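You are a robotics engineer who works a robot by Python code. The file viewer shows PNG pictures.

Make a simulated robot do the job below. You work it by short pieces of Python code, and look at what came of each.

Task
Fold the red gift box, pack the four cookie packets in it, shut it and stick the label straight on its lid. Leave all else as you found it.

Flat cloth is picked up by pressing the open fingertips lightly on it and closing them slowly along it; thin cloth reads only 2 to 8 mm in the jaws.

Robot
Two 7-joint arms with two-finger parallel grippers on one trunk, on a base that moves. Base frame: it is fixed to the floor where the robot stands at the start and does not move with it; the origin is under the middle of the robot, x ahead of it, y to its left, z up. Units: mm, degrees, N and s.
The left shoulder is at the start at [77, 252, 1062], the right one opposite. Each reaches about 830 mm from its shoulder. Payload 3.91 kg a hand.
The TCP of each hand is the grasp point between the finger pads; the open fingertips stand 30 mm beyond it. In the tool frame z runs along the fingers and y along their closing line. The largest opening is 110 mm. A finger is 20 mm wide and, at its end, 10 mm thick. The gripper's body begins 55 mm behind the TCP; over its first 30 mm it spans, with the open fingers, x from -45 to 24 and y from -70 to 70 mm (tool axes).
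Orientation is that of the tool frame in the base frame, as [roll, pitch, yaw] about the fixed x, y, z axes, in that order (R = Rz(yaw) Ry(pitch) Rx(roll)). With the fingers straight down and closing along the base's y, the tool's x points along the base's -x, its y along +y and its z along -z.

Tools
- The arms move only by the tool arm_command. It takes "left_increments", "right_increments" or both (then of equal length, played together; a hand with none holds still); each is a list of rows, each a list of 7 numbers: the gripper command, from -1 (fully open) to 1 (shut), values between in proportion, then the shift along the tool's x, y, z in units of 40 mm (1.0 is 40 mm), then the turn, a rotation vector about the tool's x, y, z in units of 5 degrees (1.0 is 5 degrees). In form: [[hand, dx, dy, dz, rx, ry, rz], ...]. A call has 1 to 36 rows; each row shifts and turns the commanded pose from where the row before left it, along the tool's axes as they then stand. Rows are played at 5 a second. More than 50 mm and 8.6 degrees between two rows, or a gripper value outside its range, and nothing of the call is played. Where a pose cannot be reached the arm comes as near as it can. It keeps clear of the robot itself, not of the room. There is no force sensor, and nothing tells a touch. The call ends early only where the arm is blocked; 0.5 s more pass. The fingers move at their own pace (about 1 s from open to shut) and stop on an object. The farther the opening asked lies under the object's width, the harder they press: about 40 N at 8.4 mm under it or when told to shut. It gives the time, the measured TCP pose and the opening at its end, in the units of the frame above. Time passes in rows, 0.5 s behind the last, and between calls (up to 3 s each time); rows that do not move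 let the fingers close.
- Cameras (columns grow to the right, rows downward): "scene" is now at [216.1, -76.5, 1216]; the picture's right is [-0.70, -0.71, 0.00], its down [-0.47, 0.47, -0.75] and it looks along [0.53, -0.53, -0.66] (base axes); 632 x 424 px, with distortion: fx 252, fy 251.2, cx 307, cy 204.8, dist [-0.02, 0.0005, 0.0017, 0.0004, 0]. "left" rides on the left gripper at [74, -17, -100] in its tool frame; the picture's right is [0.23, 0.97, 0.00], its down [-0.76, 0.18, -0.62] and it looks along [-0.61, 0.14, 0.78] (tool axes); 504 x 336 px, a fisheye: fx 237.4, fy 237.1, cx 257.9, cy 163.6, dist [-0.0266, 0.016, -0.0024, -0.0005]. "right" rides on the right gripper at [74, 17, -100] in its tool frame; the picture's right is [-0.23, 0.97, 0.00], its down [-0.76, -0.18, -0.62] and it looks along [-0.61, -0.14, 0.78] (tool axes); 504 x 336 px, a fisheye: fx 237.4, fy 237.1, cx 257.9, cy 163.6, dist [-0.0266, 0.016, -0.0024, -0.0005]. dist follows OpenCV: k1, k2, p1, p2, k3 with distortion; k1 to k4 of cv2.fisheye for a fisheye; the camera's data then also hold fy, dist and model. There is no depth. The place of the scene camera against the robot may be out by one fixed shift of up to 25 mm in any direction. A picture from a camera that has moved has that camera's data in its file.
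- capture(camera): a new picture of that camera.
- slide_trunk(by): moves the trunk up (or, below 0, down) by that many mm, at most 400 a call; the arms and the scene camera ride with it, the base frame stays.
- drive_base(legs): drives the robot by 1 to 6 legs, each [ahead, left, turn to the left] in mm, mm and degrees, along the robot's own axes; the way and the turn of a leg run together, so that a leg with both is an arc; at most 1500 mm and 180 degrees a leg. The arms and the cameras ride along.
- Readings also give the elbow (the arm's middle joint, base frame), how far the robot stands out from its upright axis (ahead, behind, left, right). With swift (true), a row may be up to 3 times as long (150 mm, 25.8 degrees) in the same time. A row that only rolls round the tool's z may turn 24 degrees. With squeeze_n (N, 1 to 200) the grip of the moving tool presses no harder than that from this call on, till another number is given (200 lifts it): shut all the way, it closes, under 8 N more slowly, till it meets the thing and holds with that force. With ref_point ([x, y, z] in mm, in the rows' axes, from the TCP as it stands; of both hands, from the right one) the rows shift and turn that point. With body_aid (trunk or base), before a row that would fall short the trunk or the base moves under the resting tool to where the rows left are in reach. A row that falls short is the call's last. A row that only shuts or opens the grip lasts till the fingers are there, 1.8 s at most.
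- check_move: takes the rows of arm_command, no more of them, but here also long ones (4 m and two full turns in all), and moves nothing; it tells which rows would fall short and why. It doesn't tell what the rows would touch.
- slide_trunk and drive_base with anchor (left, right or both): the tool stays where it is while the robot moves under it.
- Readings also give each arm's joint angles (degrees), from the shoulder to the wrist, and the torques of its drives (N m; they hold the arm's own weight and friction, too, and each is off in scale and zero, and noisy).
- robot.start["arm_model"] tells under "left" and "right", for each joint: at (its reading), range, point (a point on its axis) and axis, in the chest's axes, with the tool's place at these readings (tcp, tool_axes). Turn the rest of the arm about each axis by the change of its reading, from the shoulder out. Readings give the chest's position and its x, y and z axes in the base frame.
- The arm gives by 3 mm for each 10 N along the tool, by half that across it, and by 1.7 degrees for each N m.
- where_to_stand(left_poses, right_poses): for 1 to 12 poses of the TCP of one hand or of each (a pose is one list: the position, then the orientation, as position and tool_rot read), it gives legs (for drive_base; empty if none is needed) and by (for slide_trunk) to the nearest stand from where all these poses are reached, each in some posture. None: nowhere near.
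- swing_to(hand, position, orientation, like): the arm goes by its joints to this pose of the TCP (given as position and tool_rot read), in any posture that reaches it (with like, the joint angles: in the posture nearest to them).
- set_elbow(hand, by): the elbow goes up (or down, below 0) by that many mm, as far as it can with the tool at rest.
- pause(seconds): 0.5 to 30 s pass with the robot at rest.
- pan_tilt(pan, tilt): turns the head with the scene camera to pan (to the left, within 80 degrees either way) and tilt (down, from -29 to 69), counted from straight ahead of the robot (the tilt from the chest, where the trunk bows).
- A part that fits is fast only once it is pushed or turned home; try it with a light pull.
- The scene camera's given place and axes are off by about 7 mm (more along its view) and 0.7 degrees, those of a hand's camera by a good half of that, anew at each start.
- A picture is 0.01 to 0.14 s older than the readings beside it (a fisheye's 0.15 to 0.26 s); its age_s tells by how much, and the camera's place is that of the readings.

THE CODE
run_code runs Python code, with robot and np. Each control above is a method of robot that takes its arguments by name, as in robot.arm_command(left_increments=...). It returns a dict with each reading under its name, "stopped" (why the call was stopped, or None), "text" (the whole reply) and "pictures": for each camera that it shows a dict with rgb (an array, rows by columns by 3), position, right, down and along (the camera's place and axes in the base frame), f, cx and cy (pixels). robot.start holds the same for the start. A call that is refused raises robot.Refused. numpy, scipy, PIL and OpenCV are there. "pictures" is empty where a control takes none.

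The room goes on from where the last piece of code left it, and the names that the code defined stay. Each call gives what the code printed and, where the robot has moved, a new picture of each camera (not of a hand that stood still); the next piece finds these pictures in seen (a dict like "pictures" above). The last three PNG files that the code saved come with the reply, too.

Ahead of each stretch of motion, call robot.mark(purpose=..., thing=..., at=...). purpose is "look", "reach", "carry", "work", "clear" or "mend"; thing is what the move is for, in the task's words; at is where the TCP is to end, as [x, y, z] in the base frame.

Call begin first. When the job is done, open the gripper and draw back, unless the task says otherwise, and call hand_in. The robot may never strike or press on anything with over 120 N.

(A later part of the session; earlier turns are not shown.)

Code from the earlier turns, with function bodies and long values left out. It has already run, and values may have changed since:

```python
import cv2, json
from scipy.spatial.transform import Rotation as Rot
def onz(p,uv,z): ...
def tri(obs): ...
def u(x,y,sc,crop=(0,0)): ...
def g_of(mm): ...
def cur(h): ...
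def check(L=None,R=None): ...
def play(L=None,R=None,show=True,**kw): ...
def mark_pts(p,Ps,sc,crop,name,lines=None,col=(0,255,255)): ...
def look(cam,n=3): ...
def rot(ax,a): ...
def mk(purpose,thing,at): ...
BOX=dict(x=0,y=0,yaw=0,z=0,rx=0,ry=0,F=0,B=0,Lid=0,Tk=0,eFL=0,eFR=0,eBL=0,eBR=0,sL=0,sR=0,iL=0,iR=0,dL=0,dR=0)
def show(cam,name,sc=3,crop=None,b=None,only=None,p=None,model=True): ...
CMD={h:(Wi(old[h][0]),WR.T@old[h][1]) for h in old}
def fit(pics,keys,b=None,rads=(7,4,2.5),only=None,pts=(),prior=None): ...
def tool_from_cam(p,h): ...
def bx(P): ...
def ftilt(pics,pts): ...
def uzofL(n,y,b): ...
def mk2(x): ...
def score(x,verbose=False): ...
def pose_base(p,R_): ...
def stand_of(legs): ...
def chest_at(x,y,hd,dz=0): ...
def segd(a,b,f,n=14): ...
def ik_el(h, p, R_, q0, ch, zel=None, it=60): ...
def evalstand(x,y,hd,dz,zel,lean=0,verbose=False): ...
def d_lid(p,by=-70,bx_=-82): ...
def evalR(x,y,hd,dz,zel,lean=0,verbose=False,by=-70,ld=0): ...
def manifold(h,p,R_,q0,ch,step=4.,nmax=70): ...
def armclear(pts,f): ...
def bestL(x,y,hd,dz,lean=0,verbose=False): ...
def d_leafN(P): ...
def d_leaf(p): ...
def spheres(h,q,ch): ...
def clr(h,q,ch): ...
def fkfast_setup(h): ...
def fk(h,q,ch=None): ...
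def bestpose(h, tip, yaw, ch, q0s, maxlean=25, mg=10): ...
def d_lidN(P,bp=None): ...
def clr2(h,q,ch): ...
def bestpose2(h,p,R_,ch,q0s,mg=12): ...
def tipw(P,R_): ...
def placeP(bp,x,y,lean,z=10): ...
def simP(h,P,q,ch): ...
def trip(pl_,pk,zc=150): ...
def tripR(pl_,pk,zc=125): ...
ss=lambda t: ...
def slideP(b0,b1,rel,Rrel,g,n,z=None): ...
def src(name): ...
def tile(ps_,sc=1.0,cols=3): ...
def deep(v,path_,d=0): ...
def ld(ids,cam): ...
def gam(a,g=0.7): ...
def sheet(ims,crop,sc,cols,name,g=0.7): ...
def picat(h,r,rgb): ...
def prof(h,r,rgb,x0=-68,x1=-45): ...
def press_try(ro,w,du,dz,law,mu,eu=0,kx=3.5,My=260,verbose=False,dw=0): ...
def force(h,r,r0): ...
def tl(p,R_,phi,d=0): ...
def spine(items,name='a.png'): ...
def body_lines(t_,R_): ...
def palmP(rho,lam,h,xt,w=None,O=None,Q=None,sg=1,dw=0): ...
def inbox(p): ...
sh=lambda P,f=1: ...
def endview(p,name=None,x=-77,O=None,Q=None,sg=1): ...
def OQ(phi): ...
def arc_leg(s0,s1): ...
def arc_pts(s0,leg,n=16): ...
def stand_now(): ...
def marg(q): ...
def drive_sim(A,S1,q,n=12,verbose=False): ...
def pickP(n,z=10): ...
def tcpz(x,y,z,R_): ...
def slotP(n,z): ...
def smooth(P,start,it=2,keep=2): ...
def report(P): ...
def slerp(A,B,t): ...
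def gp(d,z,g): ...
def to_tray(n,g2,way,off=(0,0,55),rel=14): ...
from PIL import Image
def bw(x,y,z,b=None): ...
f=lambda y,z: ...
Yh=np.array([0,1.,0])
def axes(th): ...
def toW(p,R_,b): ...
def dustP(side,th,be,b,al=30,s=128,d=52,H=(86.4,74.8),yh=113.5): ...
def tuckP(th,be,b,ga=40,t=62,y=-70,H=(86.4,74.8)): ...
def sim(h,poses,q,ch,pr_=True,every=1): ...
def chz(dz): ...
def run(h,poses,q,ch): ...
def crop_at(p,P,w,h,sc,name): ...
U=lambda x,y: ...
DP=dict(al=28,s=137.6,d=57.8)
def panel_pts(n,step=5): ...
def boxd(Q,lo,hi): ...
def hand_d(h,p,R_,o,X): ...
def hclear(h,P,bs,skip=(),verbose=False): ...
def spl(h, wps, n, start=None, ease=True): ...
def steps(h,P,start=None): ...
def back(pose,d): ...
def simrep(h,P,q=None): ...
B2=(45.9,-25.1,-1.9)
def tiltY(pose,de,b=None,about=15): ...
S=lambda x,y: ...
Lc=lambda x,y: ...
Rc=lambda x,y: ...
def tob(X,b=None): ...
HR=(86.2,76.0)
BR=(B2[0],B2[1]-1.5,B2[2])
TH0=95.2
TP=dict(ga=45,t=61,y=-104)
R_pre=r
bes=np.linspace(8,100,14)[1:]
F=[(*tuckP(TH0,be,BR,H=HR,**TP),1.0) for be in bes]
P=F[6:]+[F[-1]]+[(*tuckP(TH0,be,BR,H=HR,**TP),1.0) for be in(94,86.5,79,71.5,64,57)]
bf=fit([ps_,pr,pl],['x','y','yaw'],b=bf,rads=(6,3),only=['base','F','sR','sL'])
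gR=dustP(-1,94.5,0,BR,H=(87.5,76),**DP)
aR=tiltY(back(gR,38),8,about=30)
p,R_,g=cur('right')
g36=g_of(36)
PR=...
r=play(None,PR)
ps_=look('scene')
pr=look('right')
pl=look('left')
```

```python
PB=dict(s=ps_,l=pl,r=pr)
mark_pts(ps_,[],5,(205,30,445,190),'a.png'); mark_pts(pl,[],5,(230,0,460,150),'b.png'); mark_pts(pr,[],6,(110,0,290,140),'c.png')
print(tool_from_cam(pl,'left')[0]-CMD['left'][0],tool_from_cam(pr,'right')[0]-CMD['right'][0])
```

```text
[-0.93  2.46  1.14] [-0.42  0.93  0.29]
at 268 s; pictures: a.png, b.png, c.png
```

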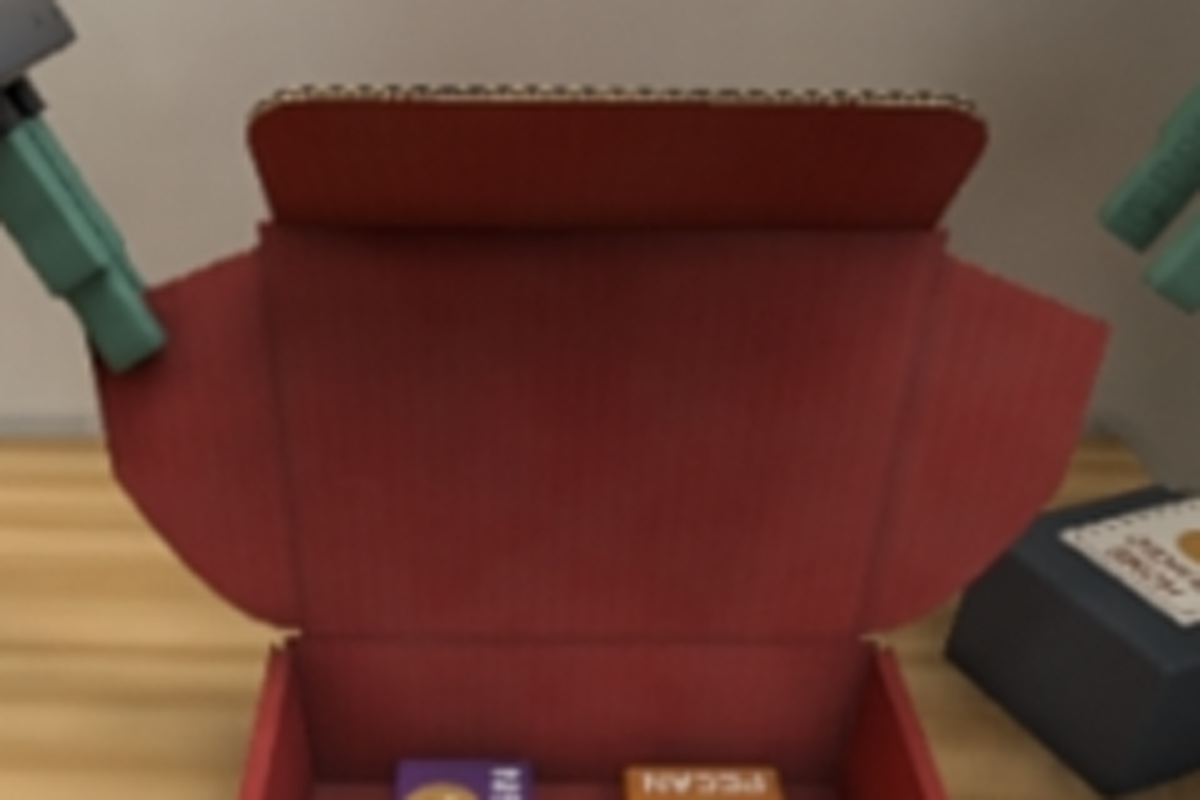

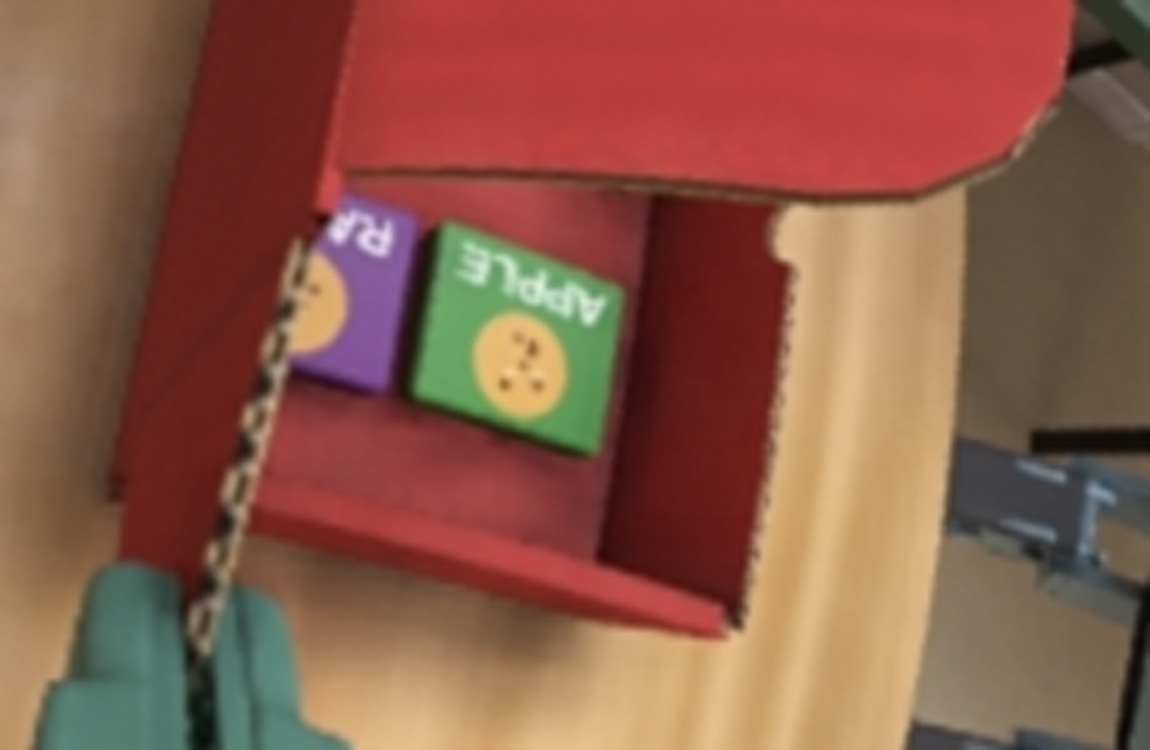

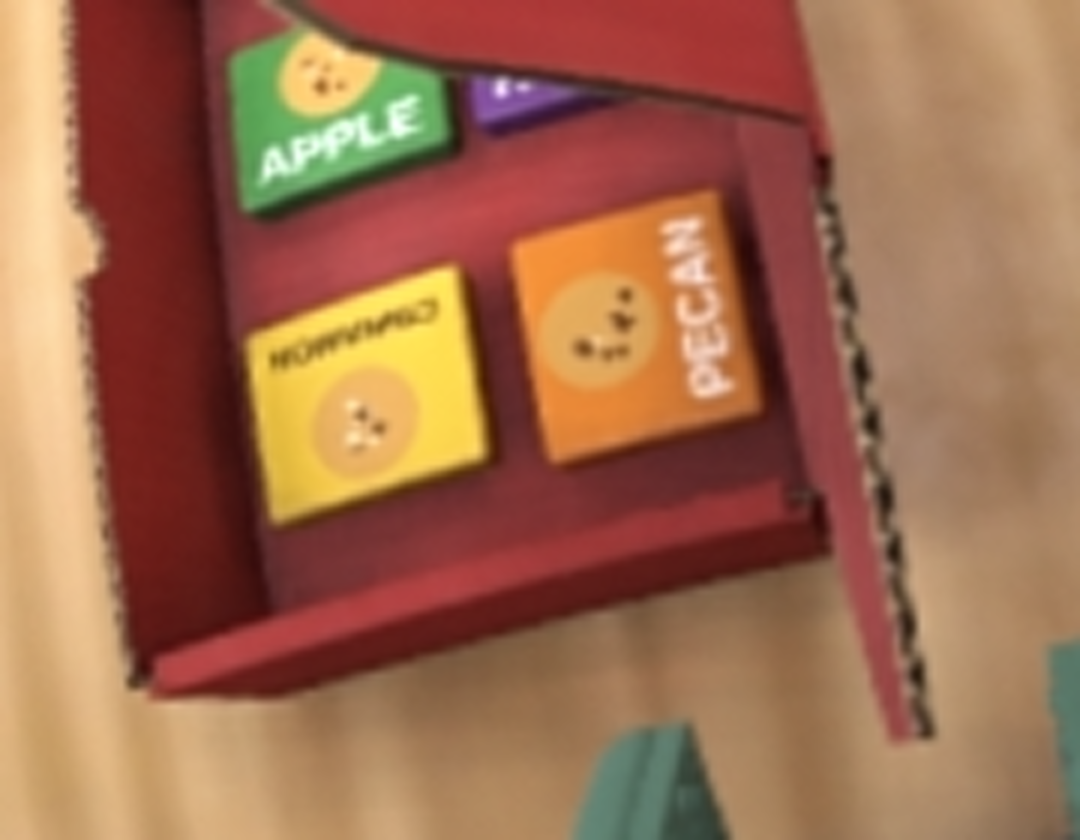

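```python
S=lambda x,y:(ps_,u(x,y,5,(205,30))); Lc=lambda x,y:(pl,u(x,y,5,(230,0))); Rc=lambda x,y:(pr,u(x,y,6,(110,0)))
for nm,o in [('dR corner',[S(1110,325),Rc(924,738)]),('dR root',[S(943,254),Rc(826,185)]),('lid TR',[S(944,231),Rc(822,150)]),('dL root',[S(260,248),Lc(299,240)]),('lid TL',[S(261,224),Lc(328,205)]),('tk L51',[S(248,130),Lc(915,197)]),('tk R51',[S(988,135),Rc(440,66)]),('tkL tip',[S(285,92),Lc(1057,100)])]:
    X,e=tri(o); print(nm,np.round(tob(X),1),e)
for q in [(300,635),(862,641),(600,637)]:
    p_,uv=S(*q); print(np.round(tob(onz(p_,uv,75)),1))
print(np.round(tob(tool_from_cam(pl,'left')[0]),1))
```

```text
dR corner [ 100.6 -173.9  200.4] [array([-1. , -0.2]), array([-0.6,  2.3])]
dR root [ 102.5 -111.2  222.8] [array([-1.2, -0.7]), array([-0.7,  3.2])]
lid TR [ 103.  -109.9  229.9] [array([-1.2, -0.7]), array([-0.7,  3.3])]
dL root [102.3 112.8 220.7] [array([-0.1,  0. ]), array([-0. , -0.2])]
lid TL [102.2 111.4 228.4] [array([ 0., -0.]), array([-0. ,  0.1])]
tk L51 [ 64.8 104.7 266.1] [array([-0.,  0.]), array([ 0. , -0.1])]
tk R51 [  74.1 -107.5  265.9] [array([-0.9, -0.6]), array([-0.4,  2.9])]
tkL tip [ 58.1  92.8 276.8] [array([-0.6,  0.5]), array([ 0.5, -2.3])]
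[ 89.7 113.8  75. ]
[  90.3 -114.2   75. ]
[90.6 -7.8 75. ]
[100.6 172.4 213.3]
at 268 s; pictures: none, as the robot has not moved
```

```python
TH1=94.7
gR=(bw(102,-169.8,211.6,B2),dustP(-1,TH1,0,B2,**DP)[1])
PR=spl('right',[(*tiltY(back(gR,14),2,about=30),g36),(*gR,g36)],3)+[(*gR,1.0)]*3
Rb=rot('z',B2[2]); shw=Rb@axes(TH1)[0]; Yw=Rb@Yh
HP={'left':bw(90.6,110.9,74.6,B2),'right':bw(90.6,-111.8,75,B2)}; HC=bw(90.6,0,74.8,B2)
G0={'left':CMD['left'],'right':gR}
def rotab(pose,c,ax,de): Q=Rot.from_rotvec(np.array(ax)*np.radians(de)).as_matrix(); return c+Q@(pose[0]-c),Q@pose[1]
def lidpose(h,be,th,dx=0,dz=0):
    q=rotab(G0[h],HP[h],shw,be*(1 if h=='left' else -1)); q=rotab(q,HC,-Yw,TH1-th); return q[0]+Rb@[dx,0,dz],q[1],1.0
sched=[(4,TH1),(11,TH1),(19,TH1),(27,TH1),(35,TH1),(43,TH1),(51,TH1),(59,TH1),(67,94),(74.5,92.5),(81.5,90),(88,86.5),(93.5,82),(97.5,77),(99,72)]
sched2=[(99,66),(99,59),(99,52),(97.5,46),(95,42)]
mod=lambda be,th: dict(BOX,B=85,Lid=95-th,dL=be,dR=be,Tk=49,x=49.6)
FL=[lidpose('left',*s) for s in sched+sched2]; FR=[lidpose('right',*s) for s in sched+sched2]; bs=[mod(*s) for s in sched+sched2]
simrep('left',FL); simrep('right',PR+FR)
print(hclear('left',FL,bs,skip=('fdL',)),hclear('right',FR,bs,skip=('fdR',)))
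print(check([cur('left')]*len(PR)+FL,PR+FR)['text'])
mk('reach','right dust flap of the red gift box',gR[0])
r=play(None,PR,squeeze_n=45); R_pre=r
ps_=look('scene'); pr=look('right')
print(tool_from_cam(pr,'right')[0]-CMD['right'][0]); show('scene','a.png',2,p=ps_,model=False);
```

```text
left 20 steps [18.3  8. ] err 0.0 marg 10 leaf 58 minJ6 67 end [ 152.   15. -130.  132. -154.   93.  138.]
right 26 steps [18.2  8. ] err 0.0 marg 4 leaf 424 minJ6 71 end [ 150.   24. -129.  135. -160.   93.  133.]
{'bTk': (0.1, 15), 'fTk': (20.4, 14), 'fiL': (29.1, 19), 'fsL': (30.0, 19), 'fLid': (33.2, 17), 'bF': (37.2, 19)} {'bTk': (-0.7, 14), 'fTk': (19.2, 14), 'fiR': (29.5, 19), 'fsR': (30.1, 19), 'fLid': (31.3, 14), 'bF': (35.8, 19)}
every row is in reach
["right joints allow a turn about the tool's z of: [250.0, -100.0]"]
left pos [151.3 143.  213.1] open 1.8 err [-1.8  1.6  1. ] [-0.1 -0.2  0. ] J [137.0, 14.8, -91.8, 31.8, -55.7, 97.6, -65.7] elb [-121.  305.  305.] tq [23.2, -0.81, 4.78, -0.56, 0.51, -0.26, -0.15]
right pos [ 141.8 -198.9  211.1] open 1.8 err [-0.4 -0.7 -0.5] [0.2 0.1 0. ] J [135.6, 15.9, -87.2, 29.1, -60.3, 100.5, -69.3] elb [-146. -317.  299.] tq [23.09, -1.0, 4.15, -0.23, 0.6, -0.09, -0.1]
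[-0.55 -1.11 -0.39]
at 270 s; pictures: scene, right, a.png
```

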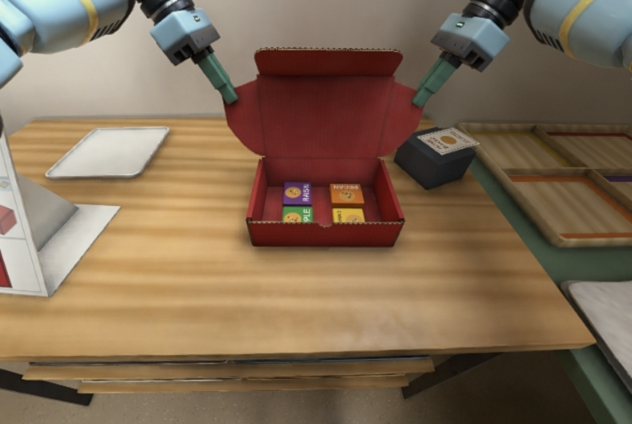

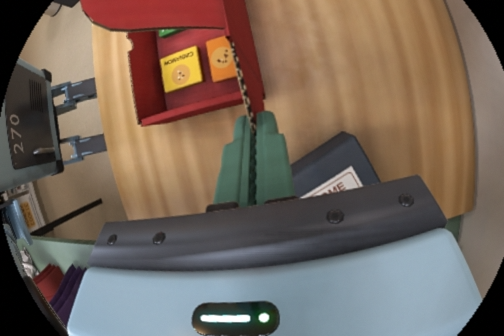

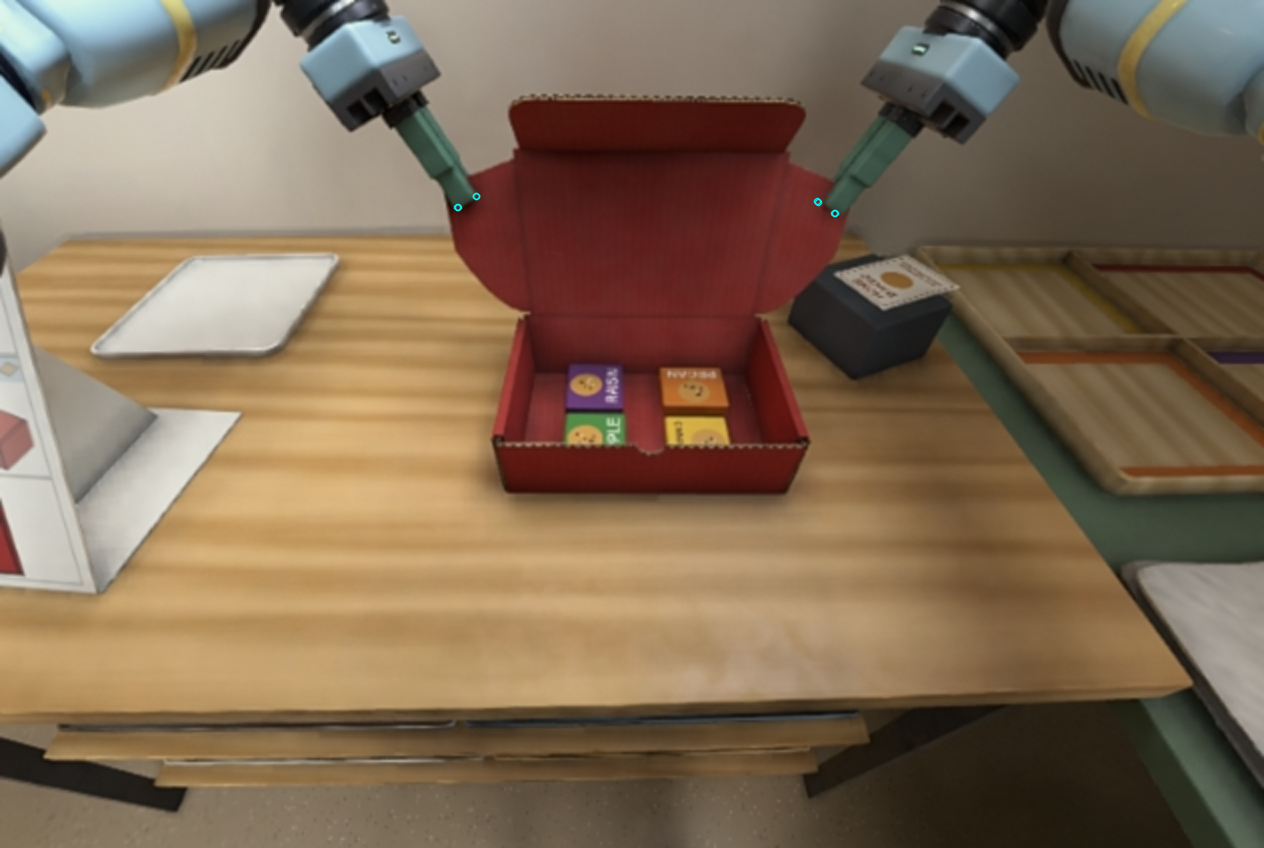

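```python
mk('work','dust flaps of the red gift box',FR[14][0])
r=play(FL[:9],FR[:9]); print(force('right',r,R_pre),force('left',r,R_pre))
ps_=look('scene'); pr=look('right'); pl=look('left')
show('scene','a.png',2,p=ps_,b=mod(*sched[8])); show('right','b.png',2,p=pr,model=False); show('left','c.png',2,p=pl,model=False);
```

```text
["left joints allow a turn about the tool's z of: [200.0, -150.0]", "right joints allow a turn about the tool's z of: [150.0, -200.0]"]
left pos [ 95.9 107.2 217.3] open 1.8 err [-0.3  0.2  1.3] [ 0.2 -0.3  0.3] J [154.8, 28.1, -110.3, 86.1, -73.0, 67.0, 33.1] elb [-170.  383.  382.] tq [17.69, -1.83, 7.13, -1.36, 0.73, -0.82, -0.23]
right pos [  86.9 -163.1  214.8] open 1.8 err [-1.5 -1.9 -0.7] [-0.2 -0.2 -0.2] J [149.9, 32.9, -103.3, 87.1, -78.0, 71.7, 30.7] elb [-202. -410.  356.] tq [18.51, -3.36, 9.18, -2.7, 0.28, -1.16, -0.1]
[ 7.91  5.96 -2.4 ] [ 4.2  -4.95 -5.61]
at 273 s; pictures: scene, right, left, a.png, b.png, c.png
```

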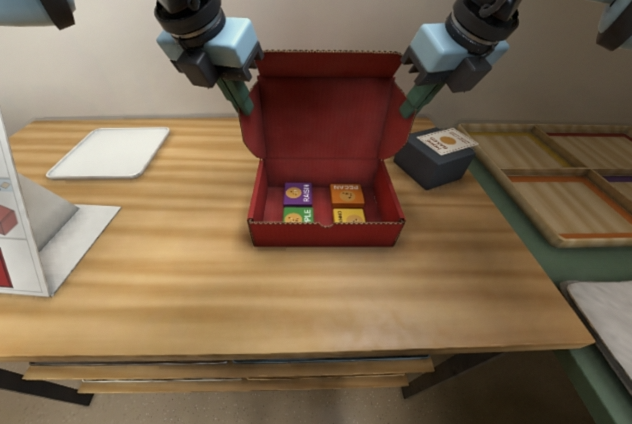

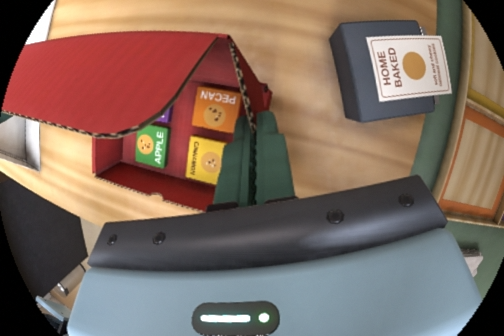

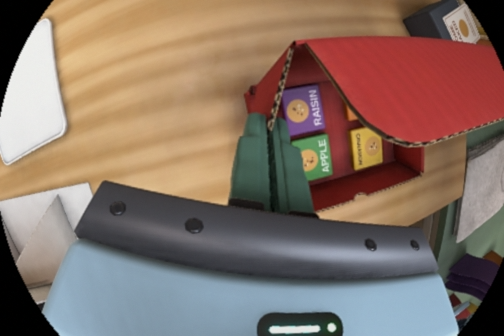

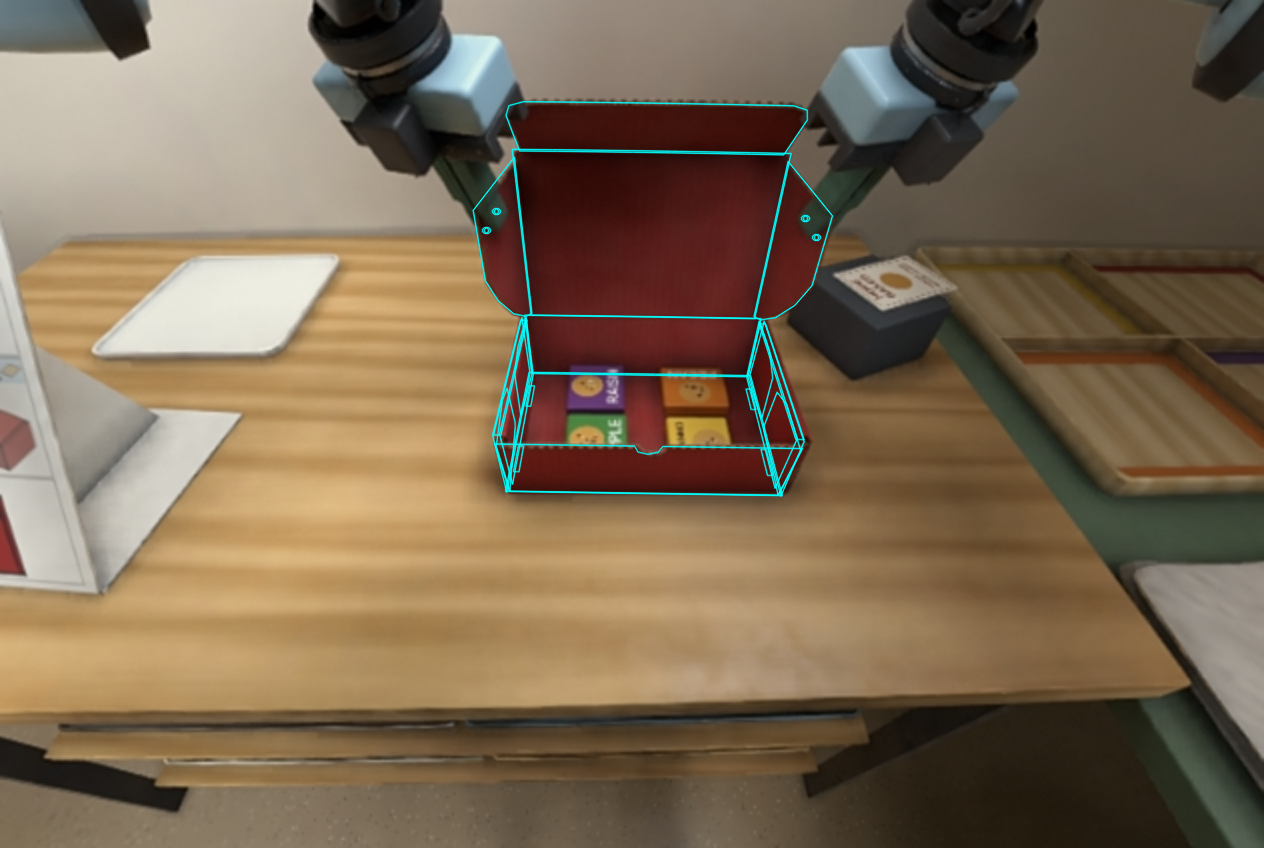

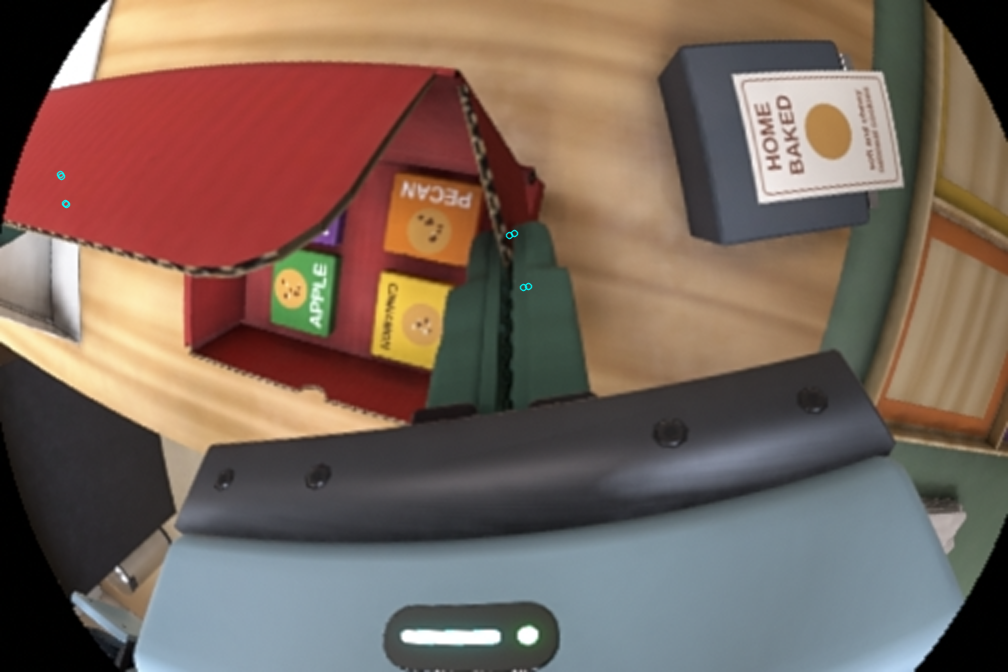

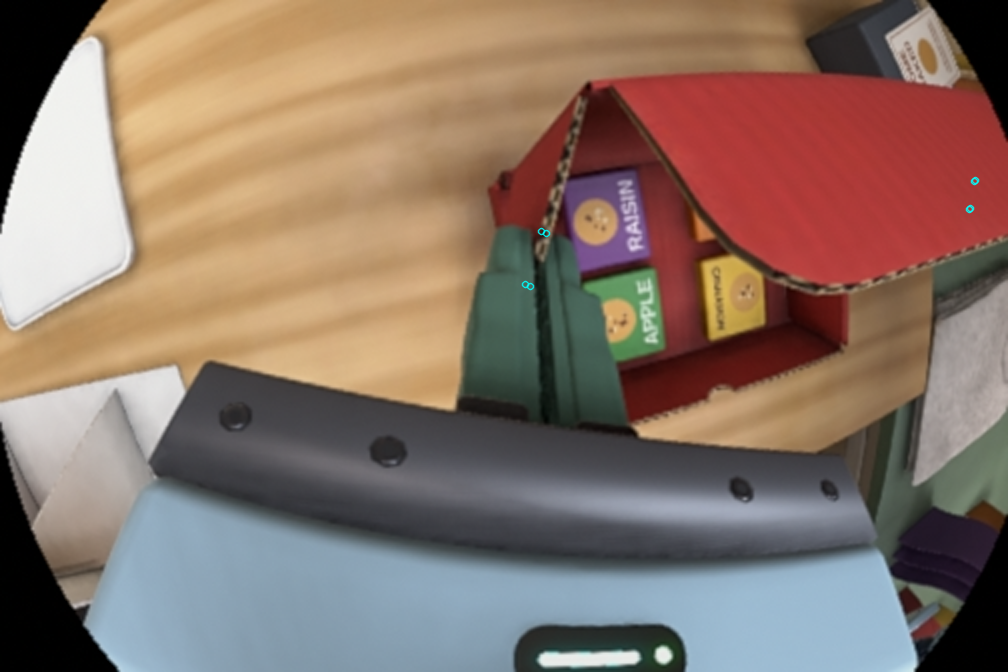

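```python
PLAB1=pr; PLAB1s=ps_
FL=[(q[0]+Yw*min(1,max(0,(i-8)/3)),q[1],q[2]) for i,q in enumerate(FL)]; FR=[(q[0]-Yw*min(1,max(0,(i-8)/3)),q[1],q[2]) for i,q in enumerate(FR)]
r=play(FL[9:15],FR[9:15]); print(force('right',r,R_pre),force('left',r,R_pre))
ps_=look('scene'); pr=look('right'); pl=look('left')
show('scene','a.png',4,(190,40,460,260),p=ps_,model=False); show('right','b.png',2,p=pr,model=False); show('left','c.png',2,p=pl,model=False);
```

```text
["left joints allow a turn about the tool's z of: [280.0, -100.0]", "right joints allow a turn about the tool's z of: [80.0, -270.0]"]
left pos [ 41.   78.8 189.7] open 2.1 err [-0.9  1.3  1.9] [ 0.  -0.2  0.1] J [152.4, 25.4, -107.0, 112.4, -112.6, 78.4, 100.8] elb [-162.  368.  375.] tq [15.56, -0.16, 6.49, -2.33, 0.16, -0.22, -0.01]
right pos [  35.2 -128.5  188.7] open 1.8 err [-0.9  0.2  1.1] [-0.3 -0.2  0.2] J [152.1, 30.6, -107.4, 114.8, -114.0, 77.5, 97.1] elb [-201. -398.  370.] tq [17.05, 0.3, 8.02, -3.41, -0.9, -0.05, 0.08]
[13.5   1.33 -3.85] [ 9.43 -1.98 -8.11]
at 274 s; pictures: scene, right, left, a.png, b.png, c.png
```

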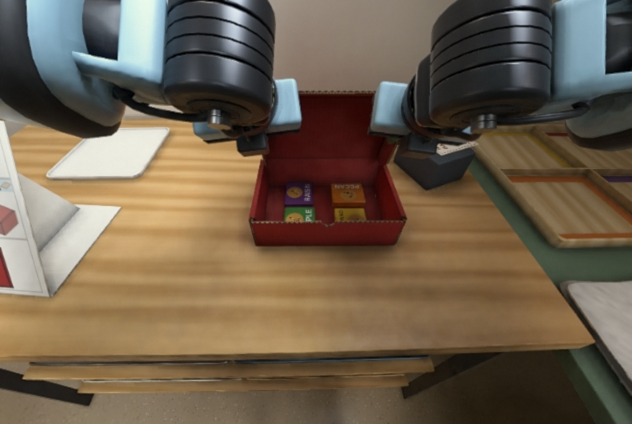

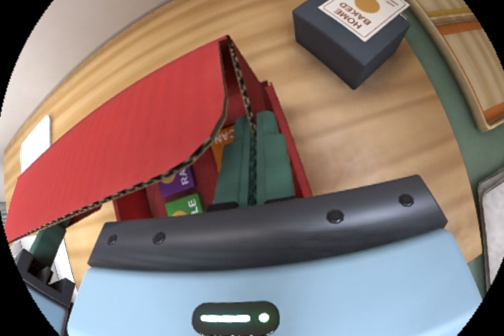

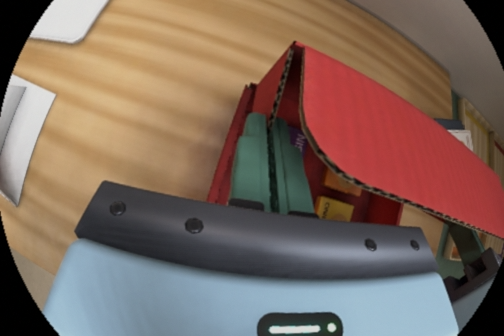

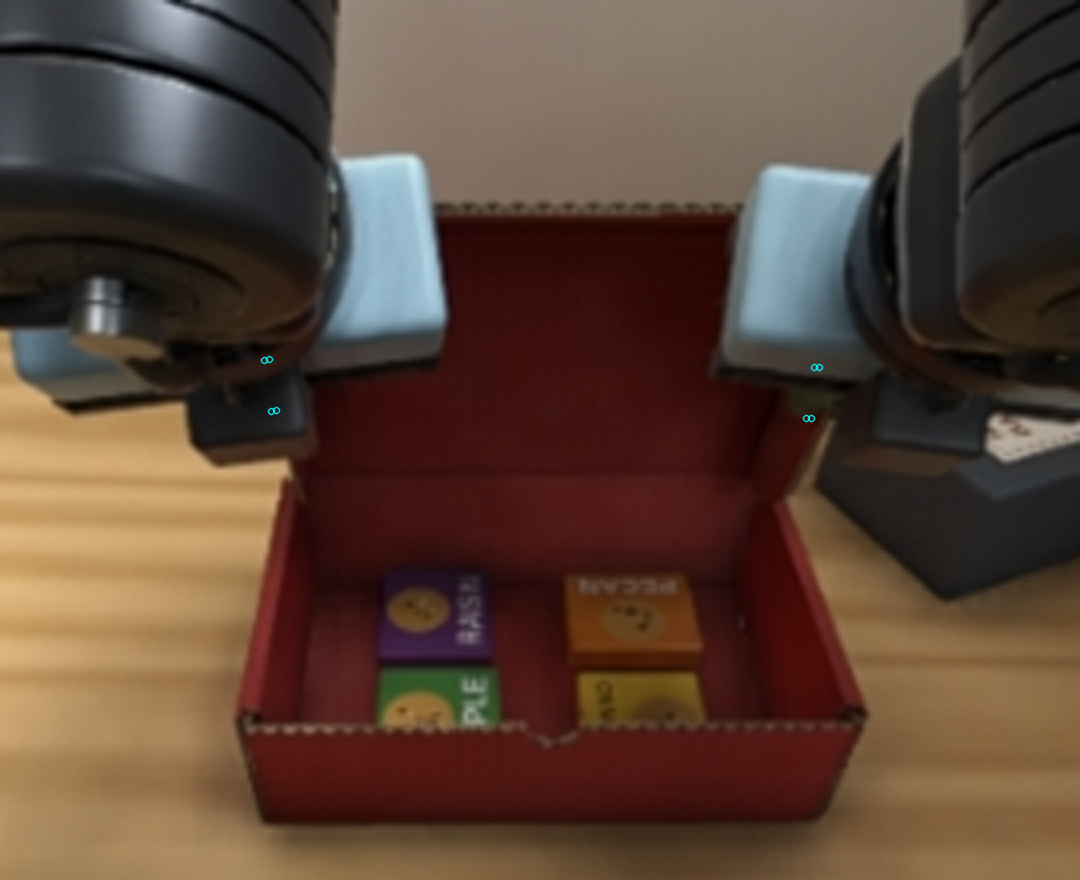

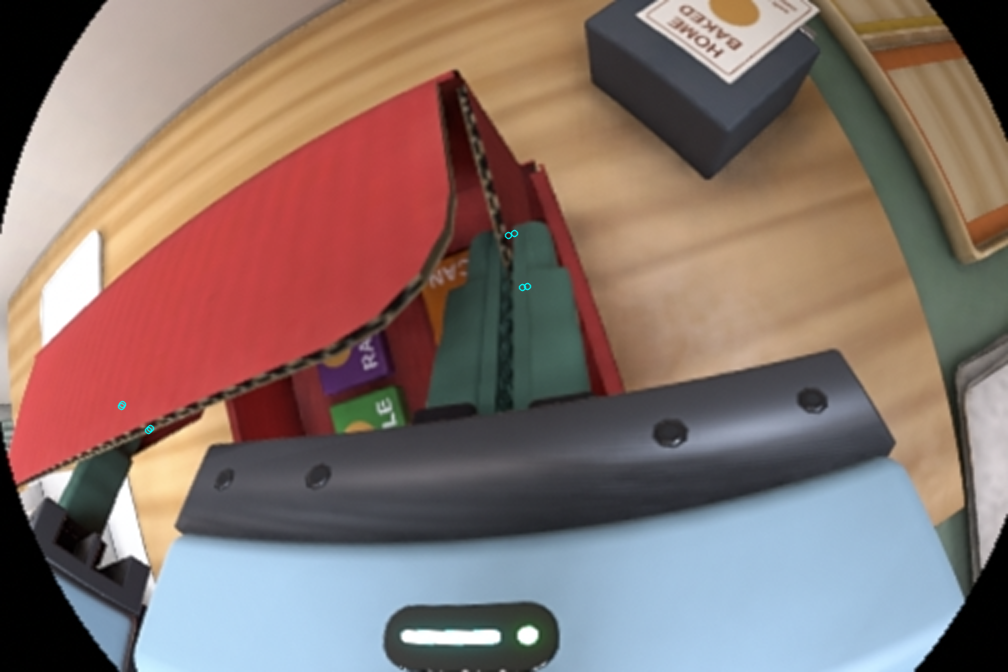

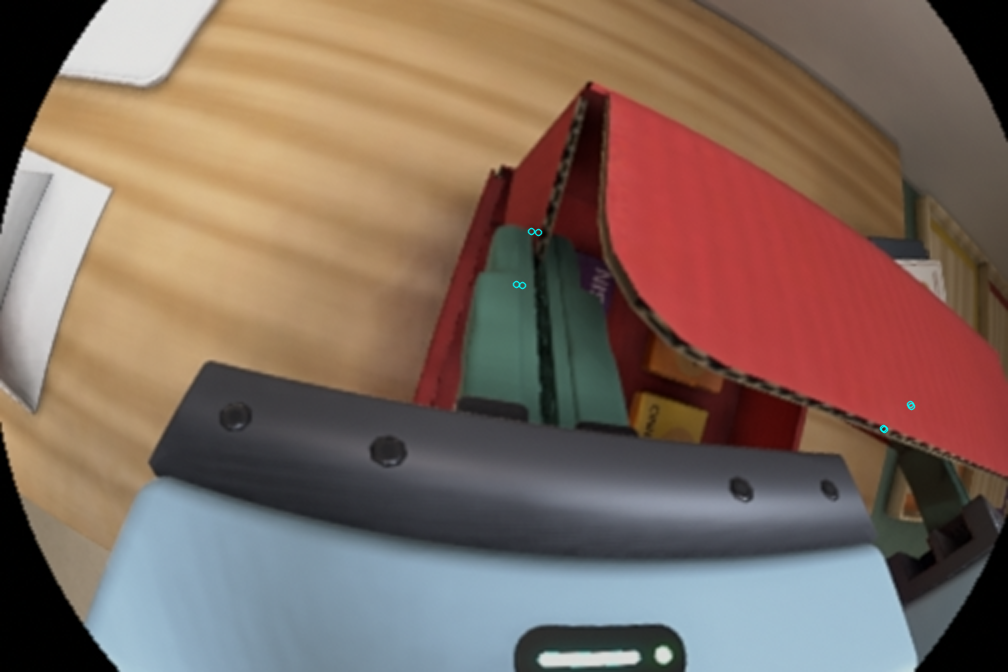

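```python
PLAB2=pr
sched2=[(99,66.5,3),(99,60,8),(99,53.5,13),(97.5,47.5,17),(95,43,19),(93,41,20)]
FL2=[lidpose('left',b_,t_,dx) for b_,t_,dx in sched2]; FR2=[lidpose('right',b_,t_,dx) for b_,t_,dx in sched2]
FL2=[(q[0]+Yw,q[1],q[2]) for q in FL2]; FR2=[(q[0]-Yw,q[1],q[2]) for q in FR2]
def strad(th,be,b,H,y=-25,a=42,t=52,offA=1.2,offB=1.2,de=0):
    sh,nh=axes(th); c=np.array([H[0],y,H[1]])+155.5*sh; tt=sh*np.cos(np.radians(be))+nh*np.sin(np.radians(be)); no=sh*np.sin(np.radians(be))-nh*np.cos(np.radians(be))
    A=c-a*sh-nh*offA; B_=c+t*tt+no*offB; d=A-B_; o=np.linalg.norm(d); yv=d/o
    if de: yv=rot('y',de)@yv; B_=A-o*yv
    xv=Yh.copy(); R_=np.stack([xv,yv,np.cross(xv,yv)],1)
    return (*toW((A+B_)/2-R_[:,2]*30,R_,b),g_of(o))
B3=(B2[0]+20+6,B2[1]-1,B2[2]); H3=(84.6,74.8)
m3=dict(BOX,x=B3[0],y=B3[1],B=86.5,Lid=93.5-41,Tk=48,dL=90,dR=90)
def way_out(h,q,side):
    p,R_,_=q; g=g_of(14); Y=Yw*side
    return [(p,R_,g),(p-R_[:,2]*14+Y*2,R_,g),(p-R_[:,2]*27+Y*14,R_,g)]
S0=strad(41,48,B3,H3,offA=6,offB=6); print(np.round(S0[0]),np.round(S0[1],2),(1-S0[2])*55)
PR=way_out('right',FR2[-1],-1); q=PR[-1]; g14=q[2]
PR+=spl('right',[(q[0]-Yw*38+[4,0,22],slerp(q[1],S0[1],0.17),g14),(q[0]-Yw*45+[12,0,85],slerp(q[1],S0[1],0.45),g_of(40)),(S0[0]-Yw*38+[-4,0,38],slerp(q[1],S0[1],0.85),S0[2]),S0],None,start=q)
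oL=simrep('left',FL2); o=simrep('right',FR2+PR); print(np.round([k[0] for k in o]))
print(hclear('right',PR,m3)); print(check(FL2,FR2+PR)['text'])
```

```text
[ 37. -50. 194.] [[ 0.03  0.97 -0.25]
 [ 1.   -0.03  0.01]
 [ 0.   -0.25 -0.97]] 90.84521147565323
left 6 steps [14.8  6.5] err 0.0 marg 5 leaf 123 minJ6 79 end [ 147.   19. -128.  129. -159.   92.  131.]
right 26 steps [24.7  7.6] err 4.4 marg 1 leaf 339 minJ6 45 end [ 145.    4. -106.   53.  -52.  103.  -42.]
[[ 152.   31. -109.  119. -122.   78.  104.]
 [ 150.   31. -112.  124. -132.   81.  112.]
 [ 148.   29. -115.  127. -143.   84.  118.]
 [ 146.   28. -120.  130. -153.   88.  123.]
 [ 146.   27. -124.  131. -161.   90.  126.]
 [ 148.   26. -129.  132. -163.   90.  128.]
 [ 149.   24. -131.  132. -163.   89.  130.]
 [ 151.   24. -132.  134. -162.   91.  132.]
 [ 153.   25. -134.  138. -162.   92.  134.]
 [ 157.   29. -136.  139. -163.   84.  129.]
 [ 161.   37. -137.  140. -162.   72.  119.]
 [ 164.   44. -136.  139. -156.   61.  106.]
 [ 167.   48. -134.  137. -145.   52.   92.]
 [ 169.   51. -131.  133. -129.   46.   73.]
 [ 169.   52. -126.  129. -112.   45.   53.]
 [ 168.   53. -121.  124.  -96.   47.   35.]
 [ 165.   52. -117.  118.  -85.   52.   20.]
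 [ 162.   49. -112.  112.  -77.   58.   10.]
 [ 159.   45. -109.  106.  -70.   63.    1.]
 [ 157.   39. -107.   98.  -65.   69.   -6.]
 [ 155.   32. -106.   90.  -60.   75.  -13.]
 [ 154.   26. -105.   82.  -57.   82.  -20.]
 [ 152.   19. -104.   73.  -54.   88.  -26.]
 [ 150.   13. -104.   65.  -53.   95.  -32.]
 [ 147.    7. -105.   58.  -52.  100.  -38.]
 [ 145.    4. -106.   53.  -52.  103.  -42.]]
{'fdR': (1.6, 2), 'fLid': (5.3, 19), 'fTk': (5.3, 19), 'bTk': (7.8, 0), 'fsR': (27.6, 0), 'fiR': (27.8, 0)}
every row is in reach
at 274 s; pictures: scene
```

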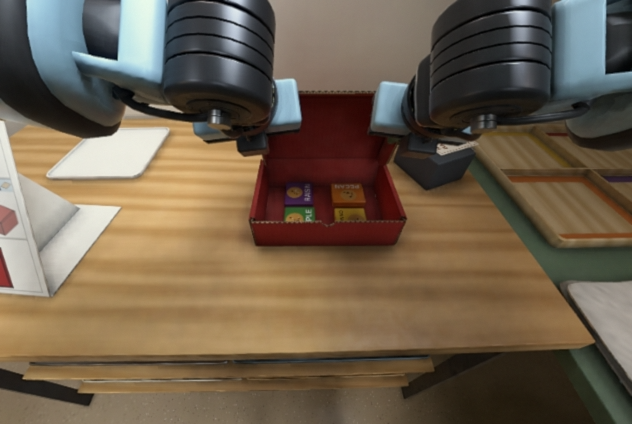

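```python
sched2=[(99,66.5,3),(99,60,8),(99,54,13),(98,48.5,17),(96,44.5,19),(93,42,20)]
FL2=[lidpose('left',b_,t_,dx) for b_,t_,dx in sched2]; FR2=[lidpose('right',b_,t_,dx) for b_,t_,dx in sched2]
FL2=[(q[0]+Yw,q[1],q[2]) for q in FL2]; FR2=[(q[0]-Yw,q[1],q[2]) for q in FR2]
mk('work','lid of the red gift box',FR2[-1][0])
r=play(FL2,FR2)
ps_=look('scene'); pr=look('right'); pl=look('left')
show('scene','a.png',4,(190,80,460,300),p=ps_,model=False); show('right','b.png',2,p=pr,model=False); show('left','c.png',2,p=pl,model=False);
```

```text
["left joints allow a turn about the tool's z of: [330.0, -50.0]", "right joints allow a turn about the tool's z of: [50.0, -320.0]"]
left pos [ 18.6  83.4 125.1] open 1.5 err [ 0.4 -1.   1.9] [-0.1 -0.4  0.2] J [145.6, 20.9, -124.4, 129.1, -159.4, 92.5, 127.7] elb [-138.  344.  337.] tq [14.08, 0.1, 5.14, 0.88, -0.11, -0.41, -0.19]
right pos [  11.7 -135.3  123.5] open 1.8 err [-0.3 -1.4 -0.1] [-0.  -0.4 -0.1] J [144.1, 28.3, -124.6, 131.6, -164.3, 90.5, 123.6] elb [-180. -388.  322.] tq [16.19, -0.41, 7.37, -0.38, -1.0, 0.06, 0.02]
at 276 s; pictures: scene, right, left, a.png, b.png, c.png
```

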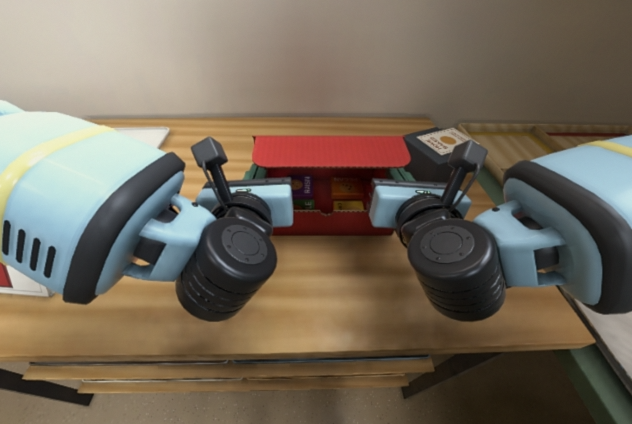

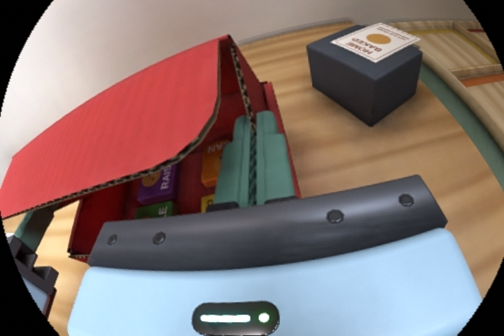

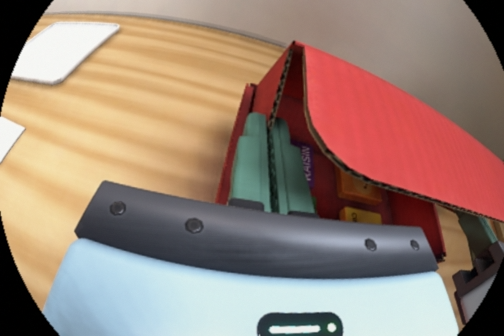

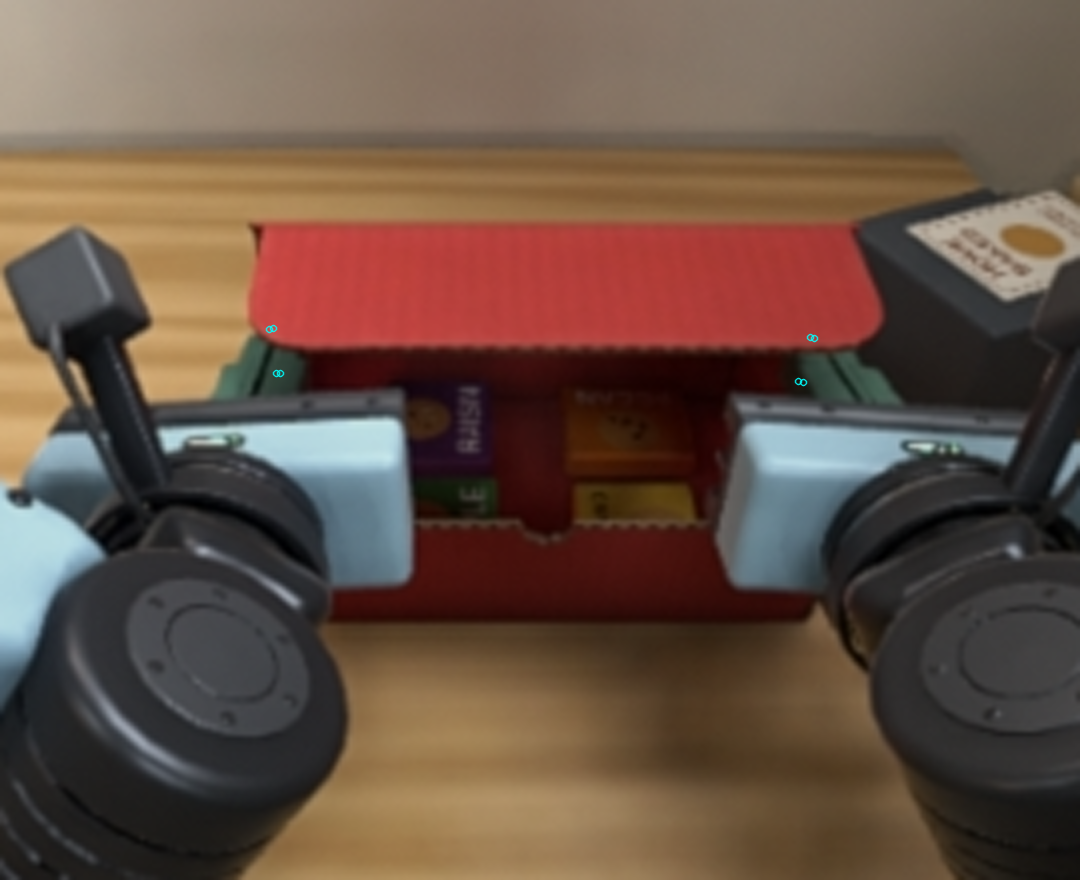

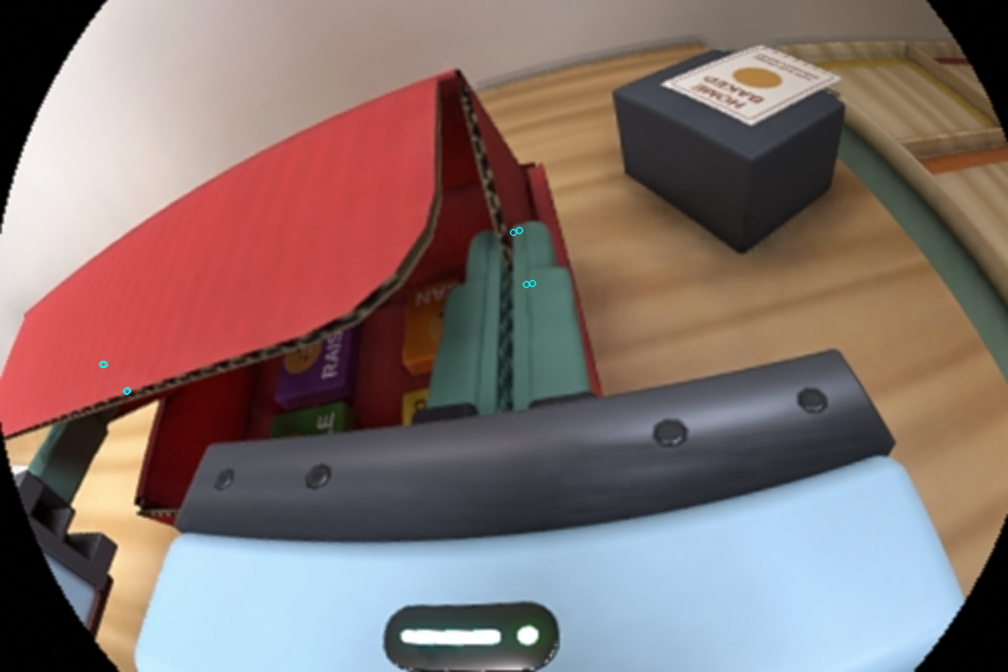

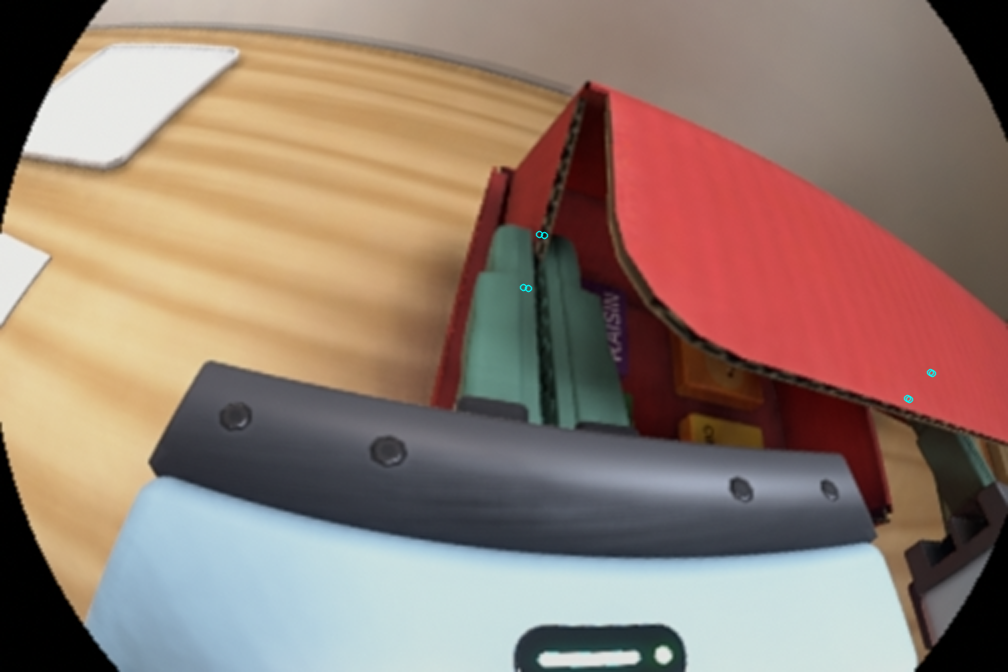

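```python
PLAB3=pr; PC_=dict(s=ps_,l=pl,r=pr)
def gcrop(p,cr,sc,g=0.7): a=p['rgb'][cr[1]:cr[3],cr[0]:cr[2]].astype(float)/255; return cv2.resize((a**g*255).astype(np.uint8),None,fx=sc,fy=sc,interpolation=cv2.INTER_CUBIC)
Image.fromarray(np.hstack([gcrop(pl,(225,30,325,160),6),gcrop(pr,(200,25,300,155),6)])).save('a.png')
S=lambda x,y:(ps_,u(x,y,4,(190,80))); Lc=lambda x,y:(pl,u(x,y,2)); Rc=lambda x,y:(pr,u(x,y,2))
for nm,o in [('lid TL',[S(251,226),Lc(589,84)]),('lid TR',[S(862,225),Rc(456,71)]),('tk L51',[S(249,312),Lc(616,252)]),('tk R51',[S(884,315),Rc(435,220)]),('tkL tip',[S(297,348),Lc(700,343)]),('tkR tip',[S(845,349),Rc(350,319)])]:
    X,e=tri(o); print(nm,np.round(tob(X),1),e)
for q,z in [((420,522),73.3),((510,523),73.3),((600,523),73.3),((700,524),73.3),((340,620),0),((560,621),0),((805,620),0)]: print(q,np.round(tob(onz(*S(*q),z)),1))
for q,z in [((140,512),73.3)]: print('R',np.round(tob(onz(*Rc(*q),z)),1))
for q,z in [((886,520),73.3)]: print('L',np.round(tob(onz(*Lc(*q),z)),1))
for o in [Lc(497,170),Lc(513,172),Rc(541,166),Rc(521,167)]: print(np.round(tob(onz(*o,76)),1))
```

```text
lid TL [  1.6 111.2 176.6] [array([-0.8, -1.4]), array([0.7, 4.3])]
lid TR [ -10.6 -113.4  185.4] [array([ 0.1, -0.2]), array([-0.1,  0.7])]
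tk L51 [-46.1 104.4 168. ] [array([-0. ,  0.5]), array([ 0.7, -1.6])]
tk R51 [ -58.  -109.4  180.1] [array([ 0. , -0.6]), array([0.8, 2.5])]
tkL tip [-59.6  86.4 163.8] [array([ 0. , -0.1]), array([-0.1,  0.2])]
tkR tip [-69.3 -94.6 175.2] [array([-0.1, -1.1]), array([2. , 4.4])]
(420, 522) [-56.   47.   73.3]
(510, 523) [-56.   10.4  73.3]
(600, 523) [-55.4 -26.2  73.3]
(700, 524) [-55.3 -67.1  73.3]
(340, 620) [-50.4  86.2   0. ]
(560, 621) [-49.6 -15.7   0. ]
(805, 620) [ -47.4 -130.     0. ]
R [-59.5 116.8  73.3]
L [ -61.6 -109.7   73.3]
[108.3 123.1  76. ]
[110.5 114.3  76. ]
[ 111.7 -123.9   76. ]
[ 115.9 -112.8   76. ]
at 276 s; pictures: a.png
```

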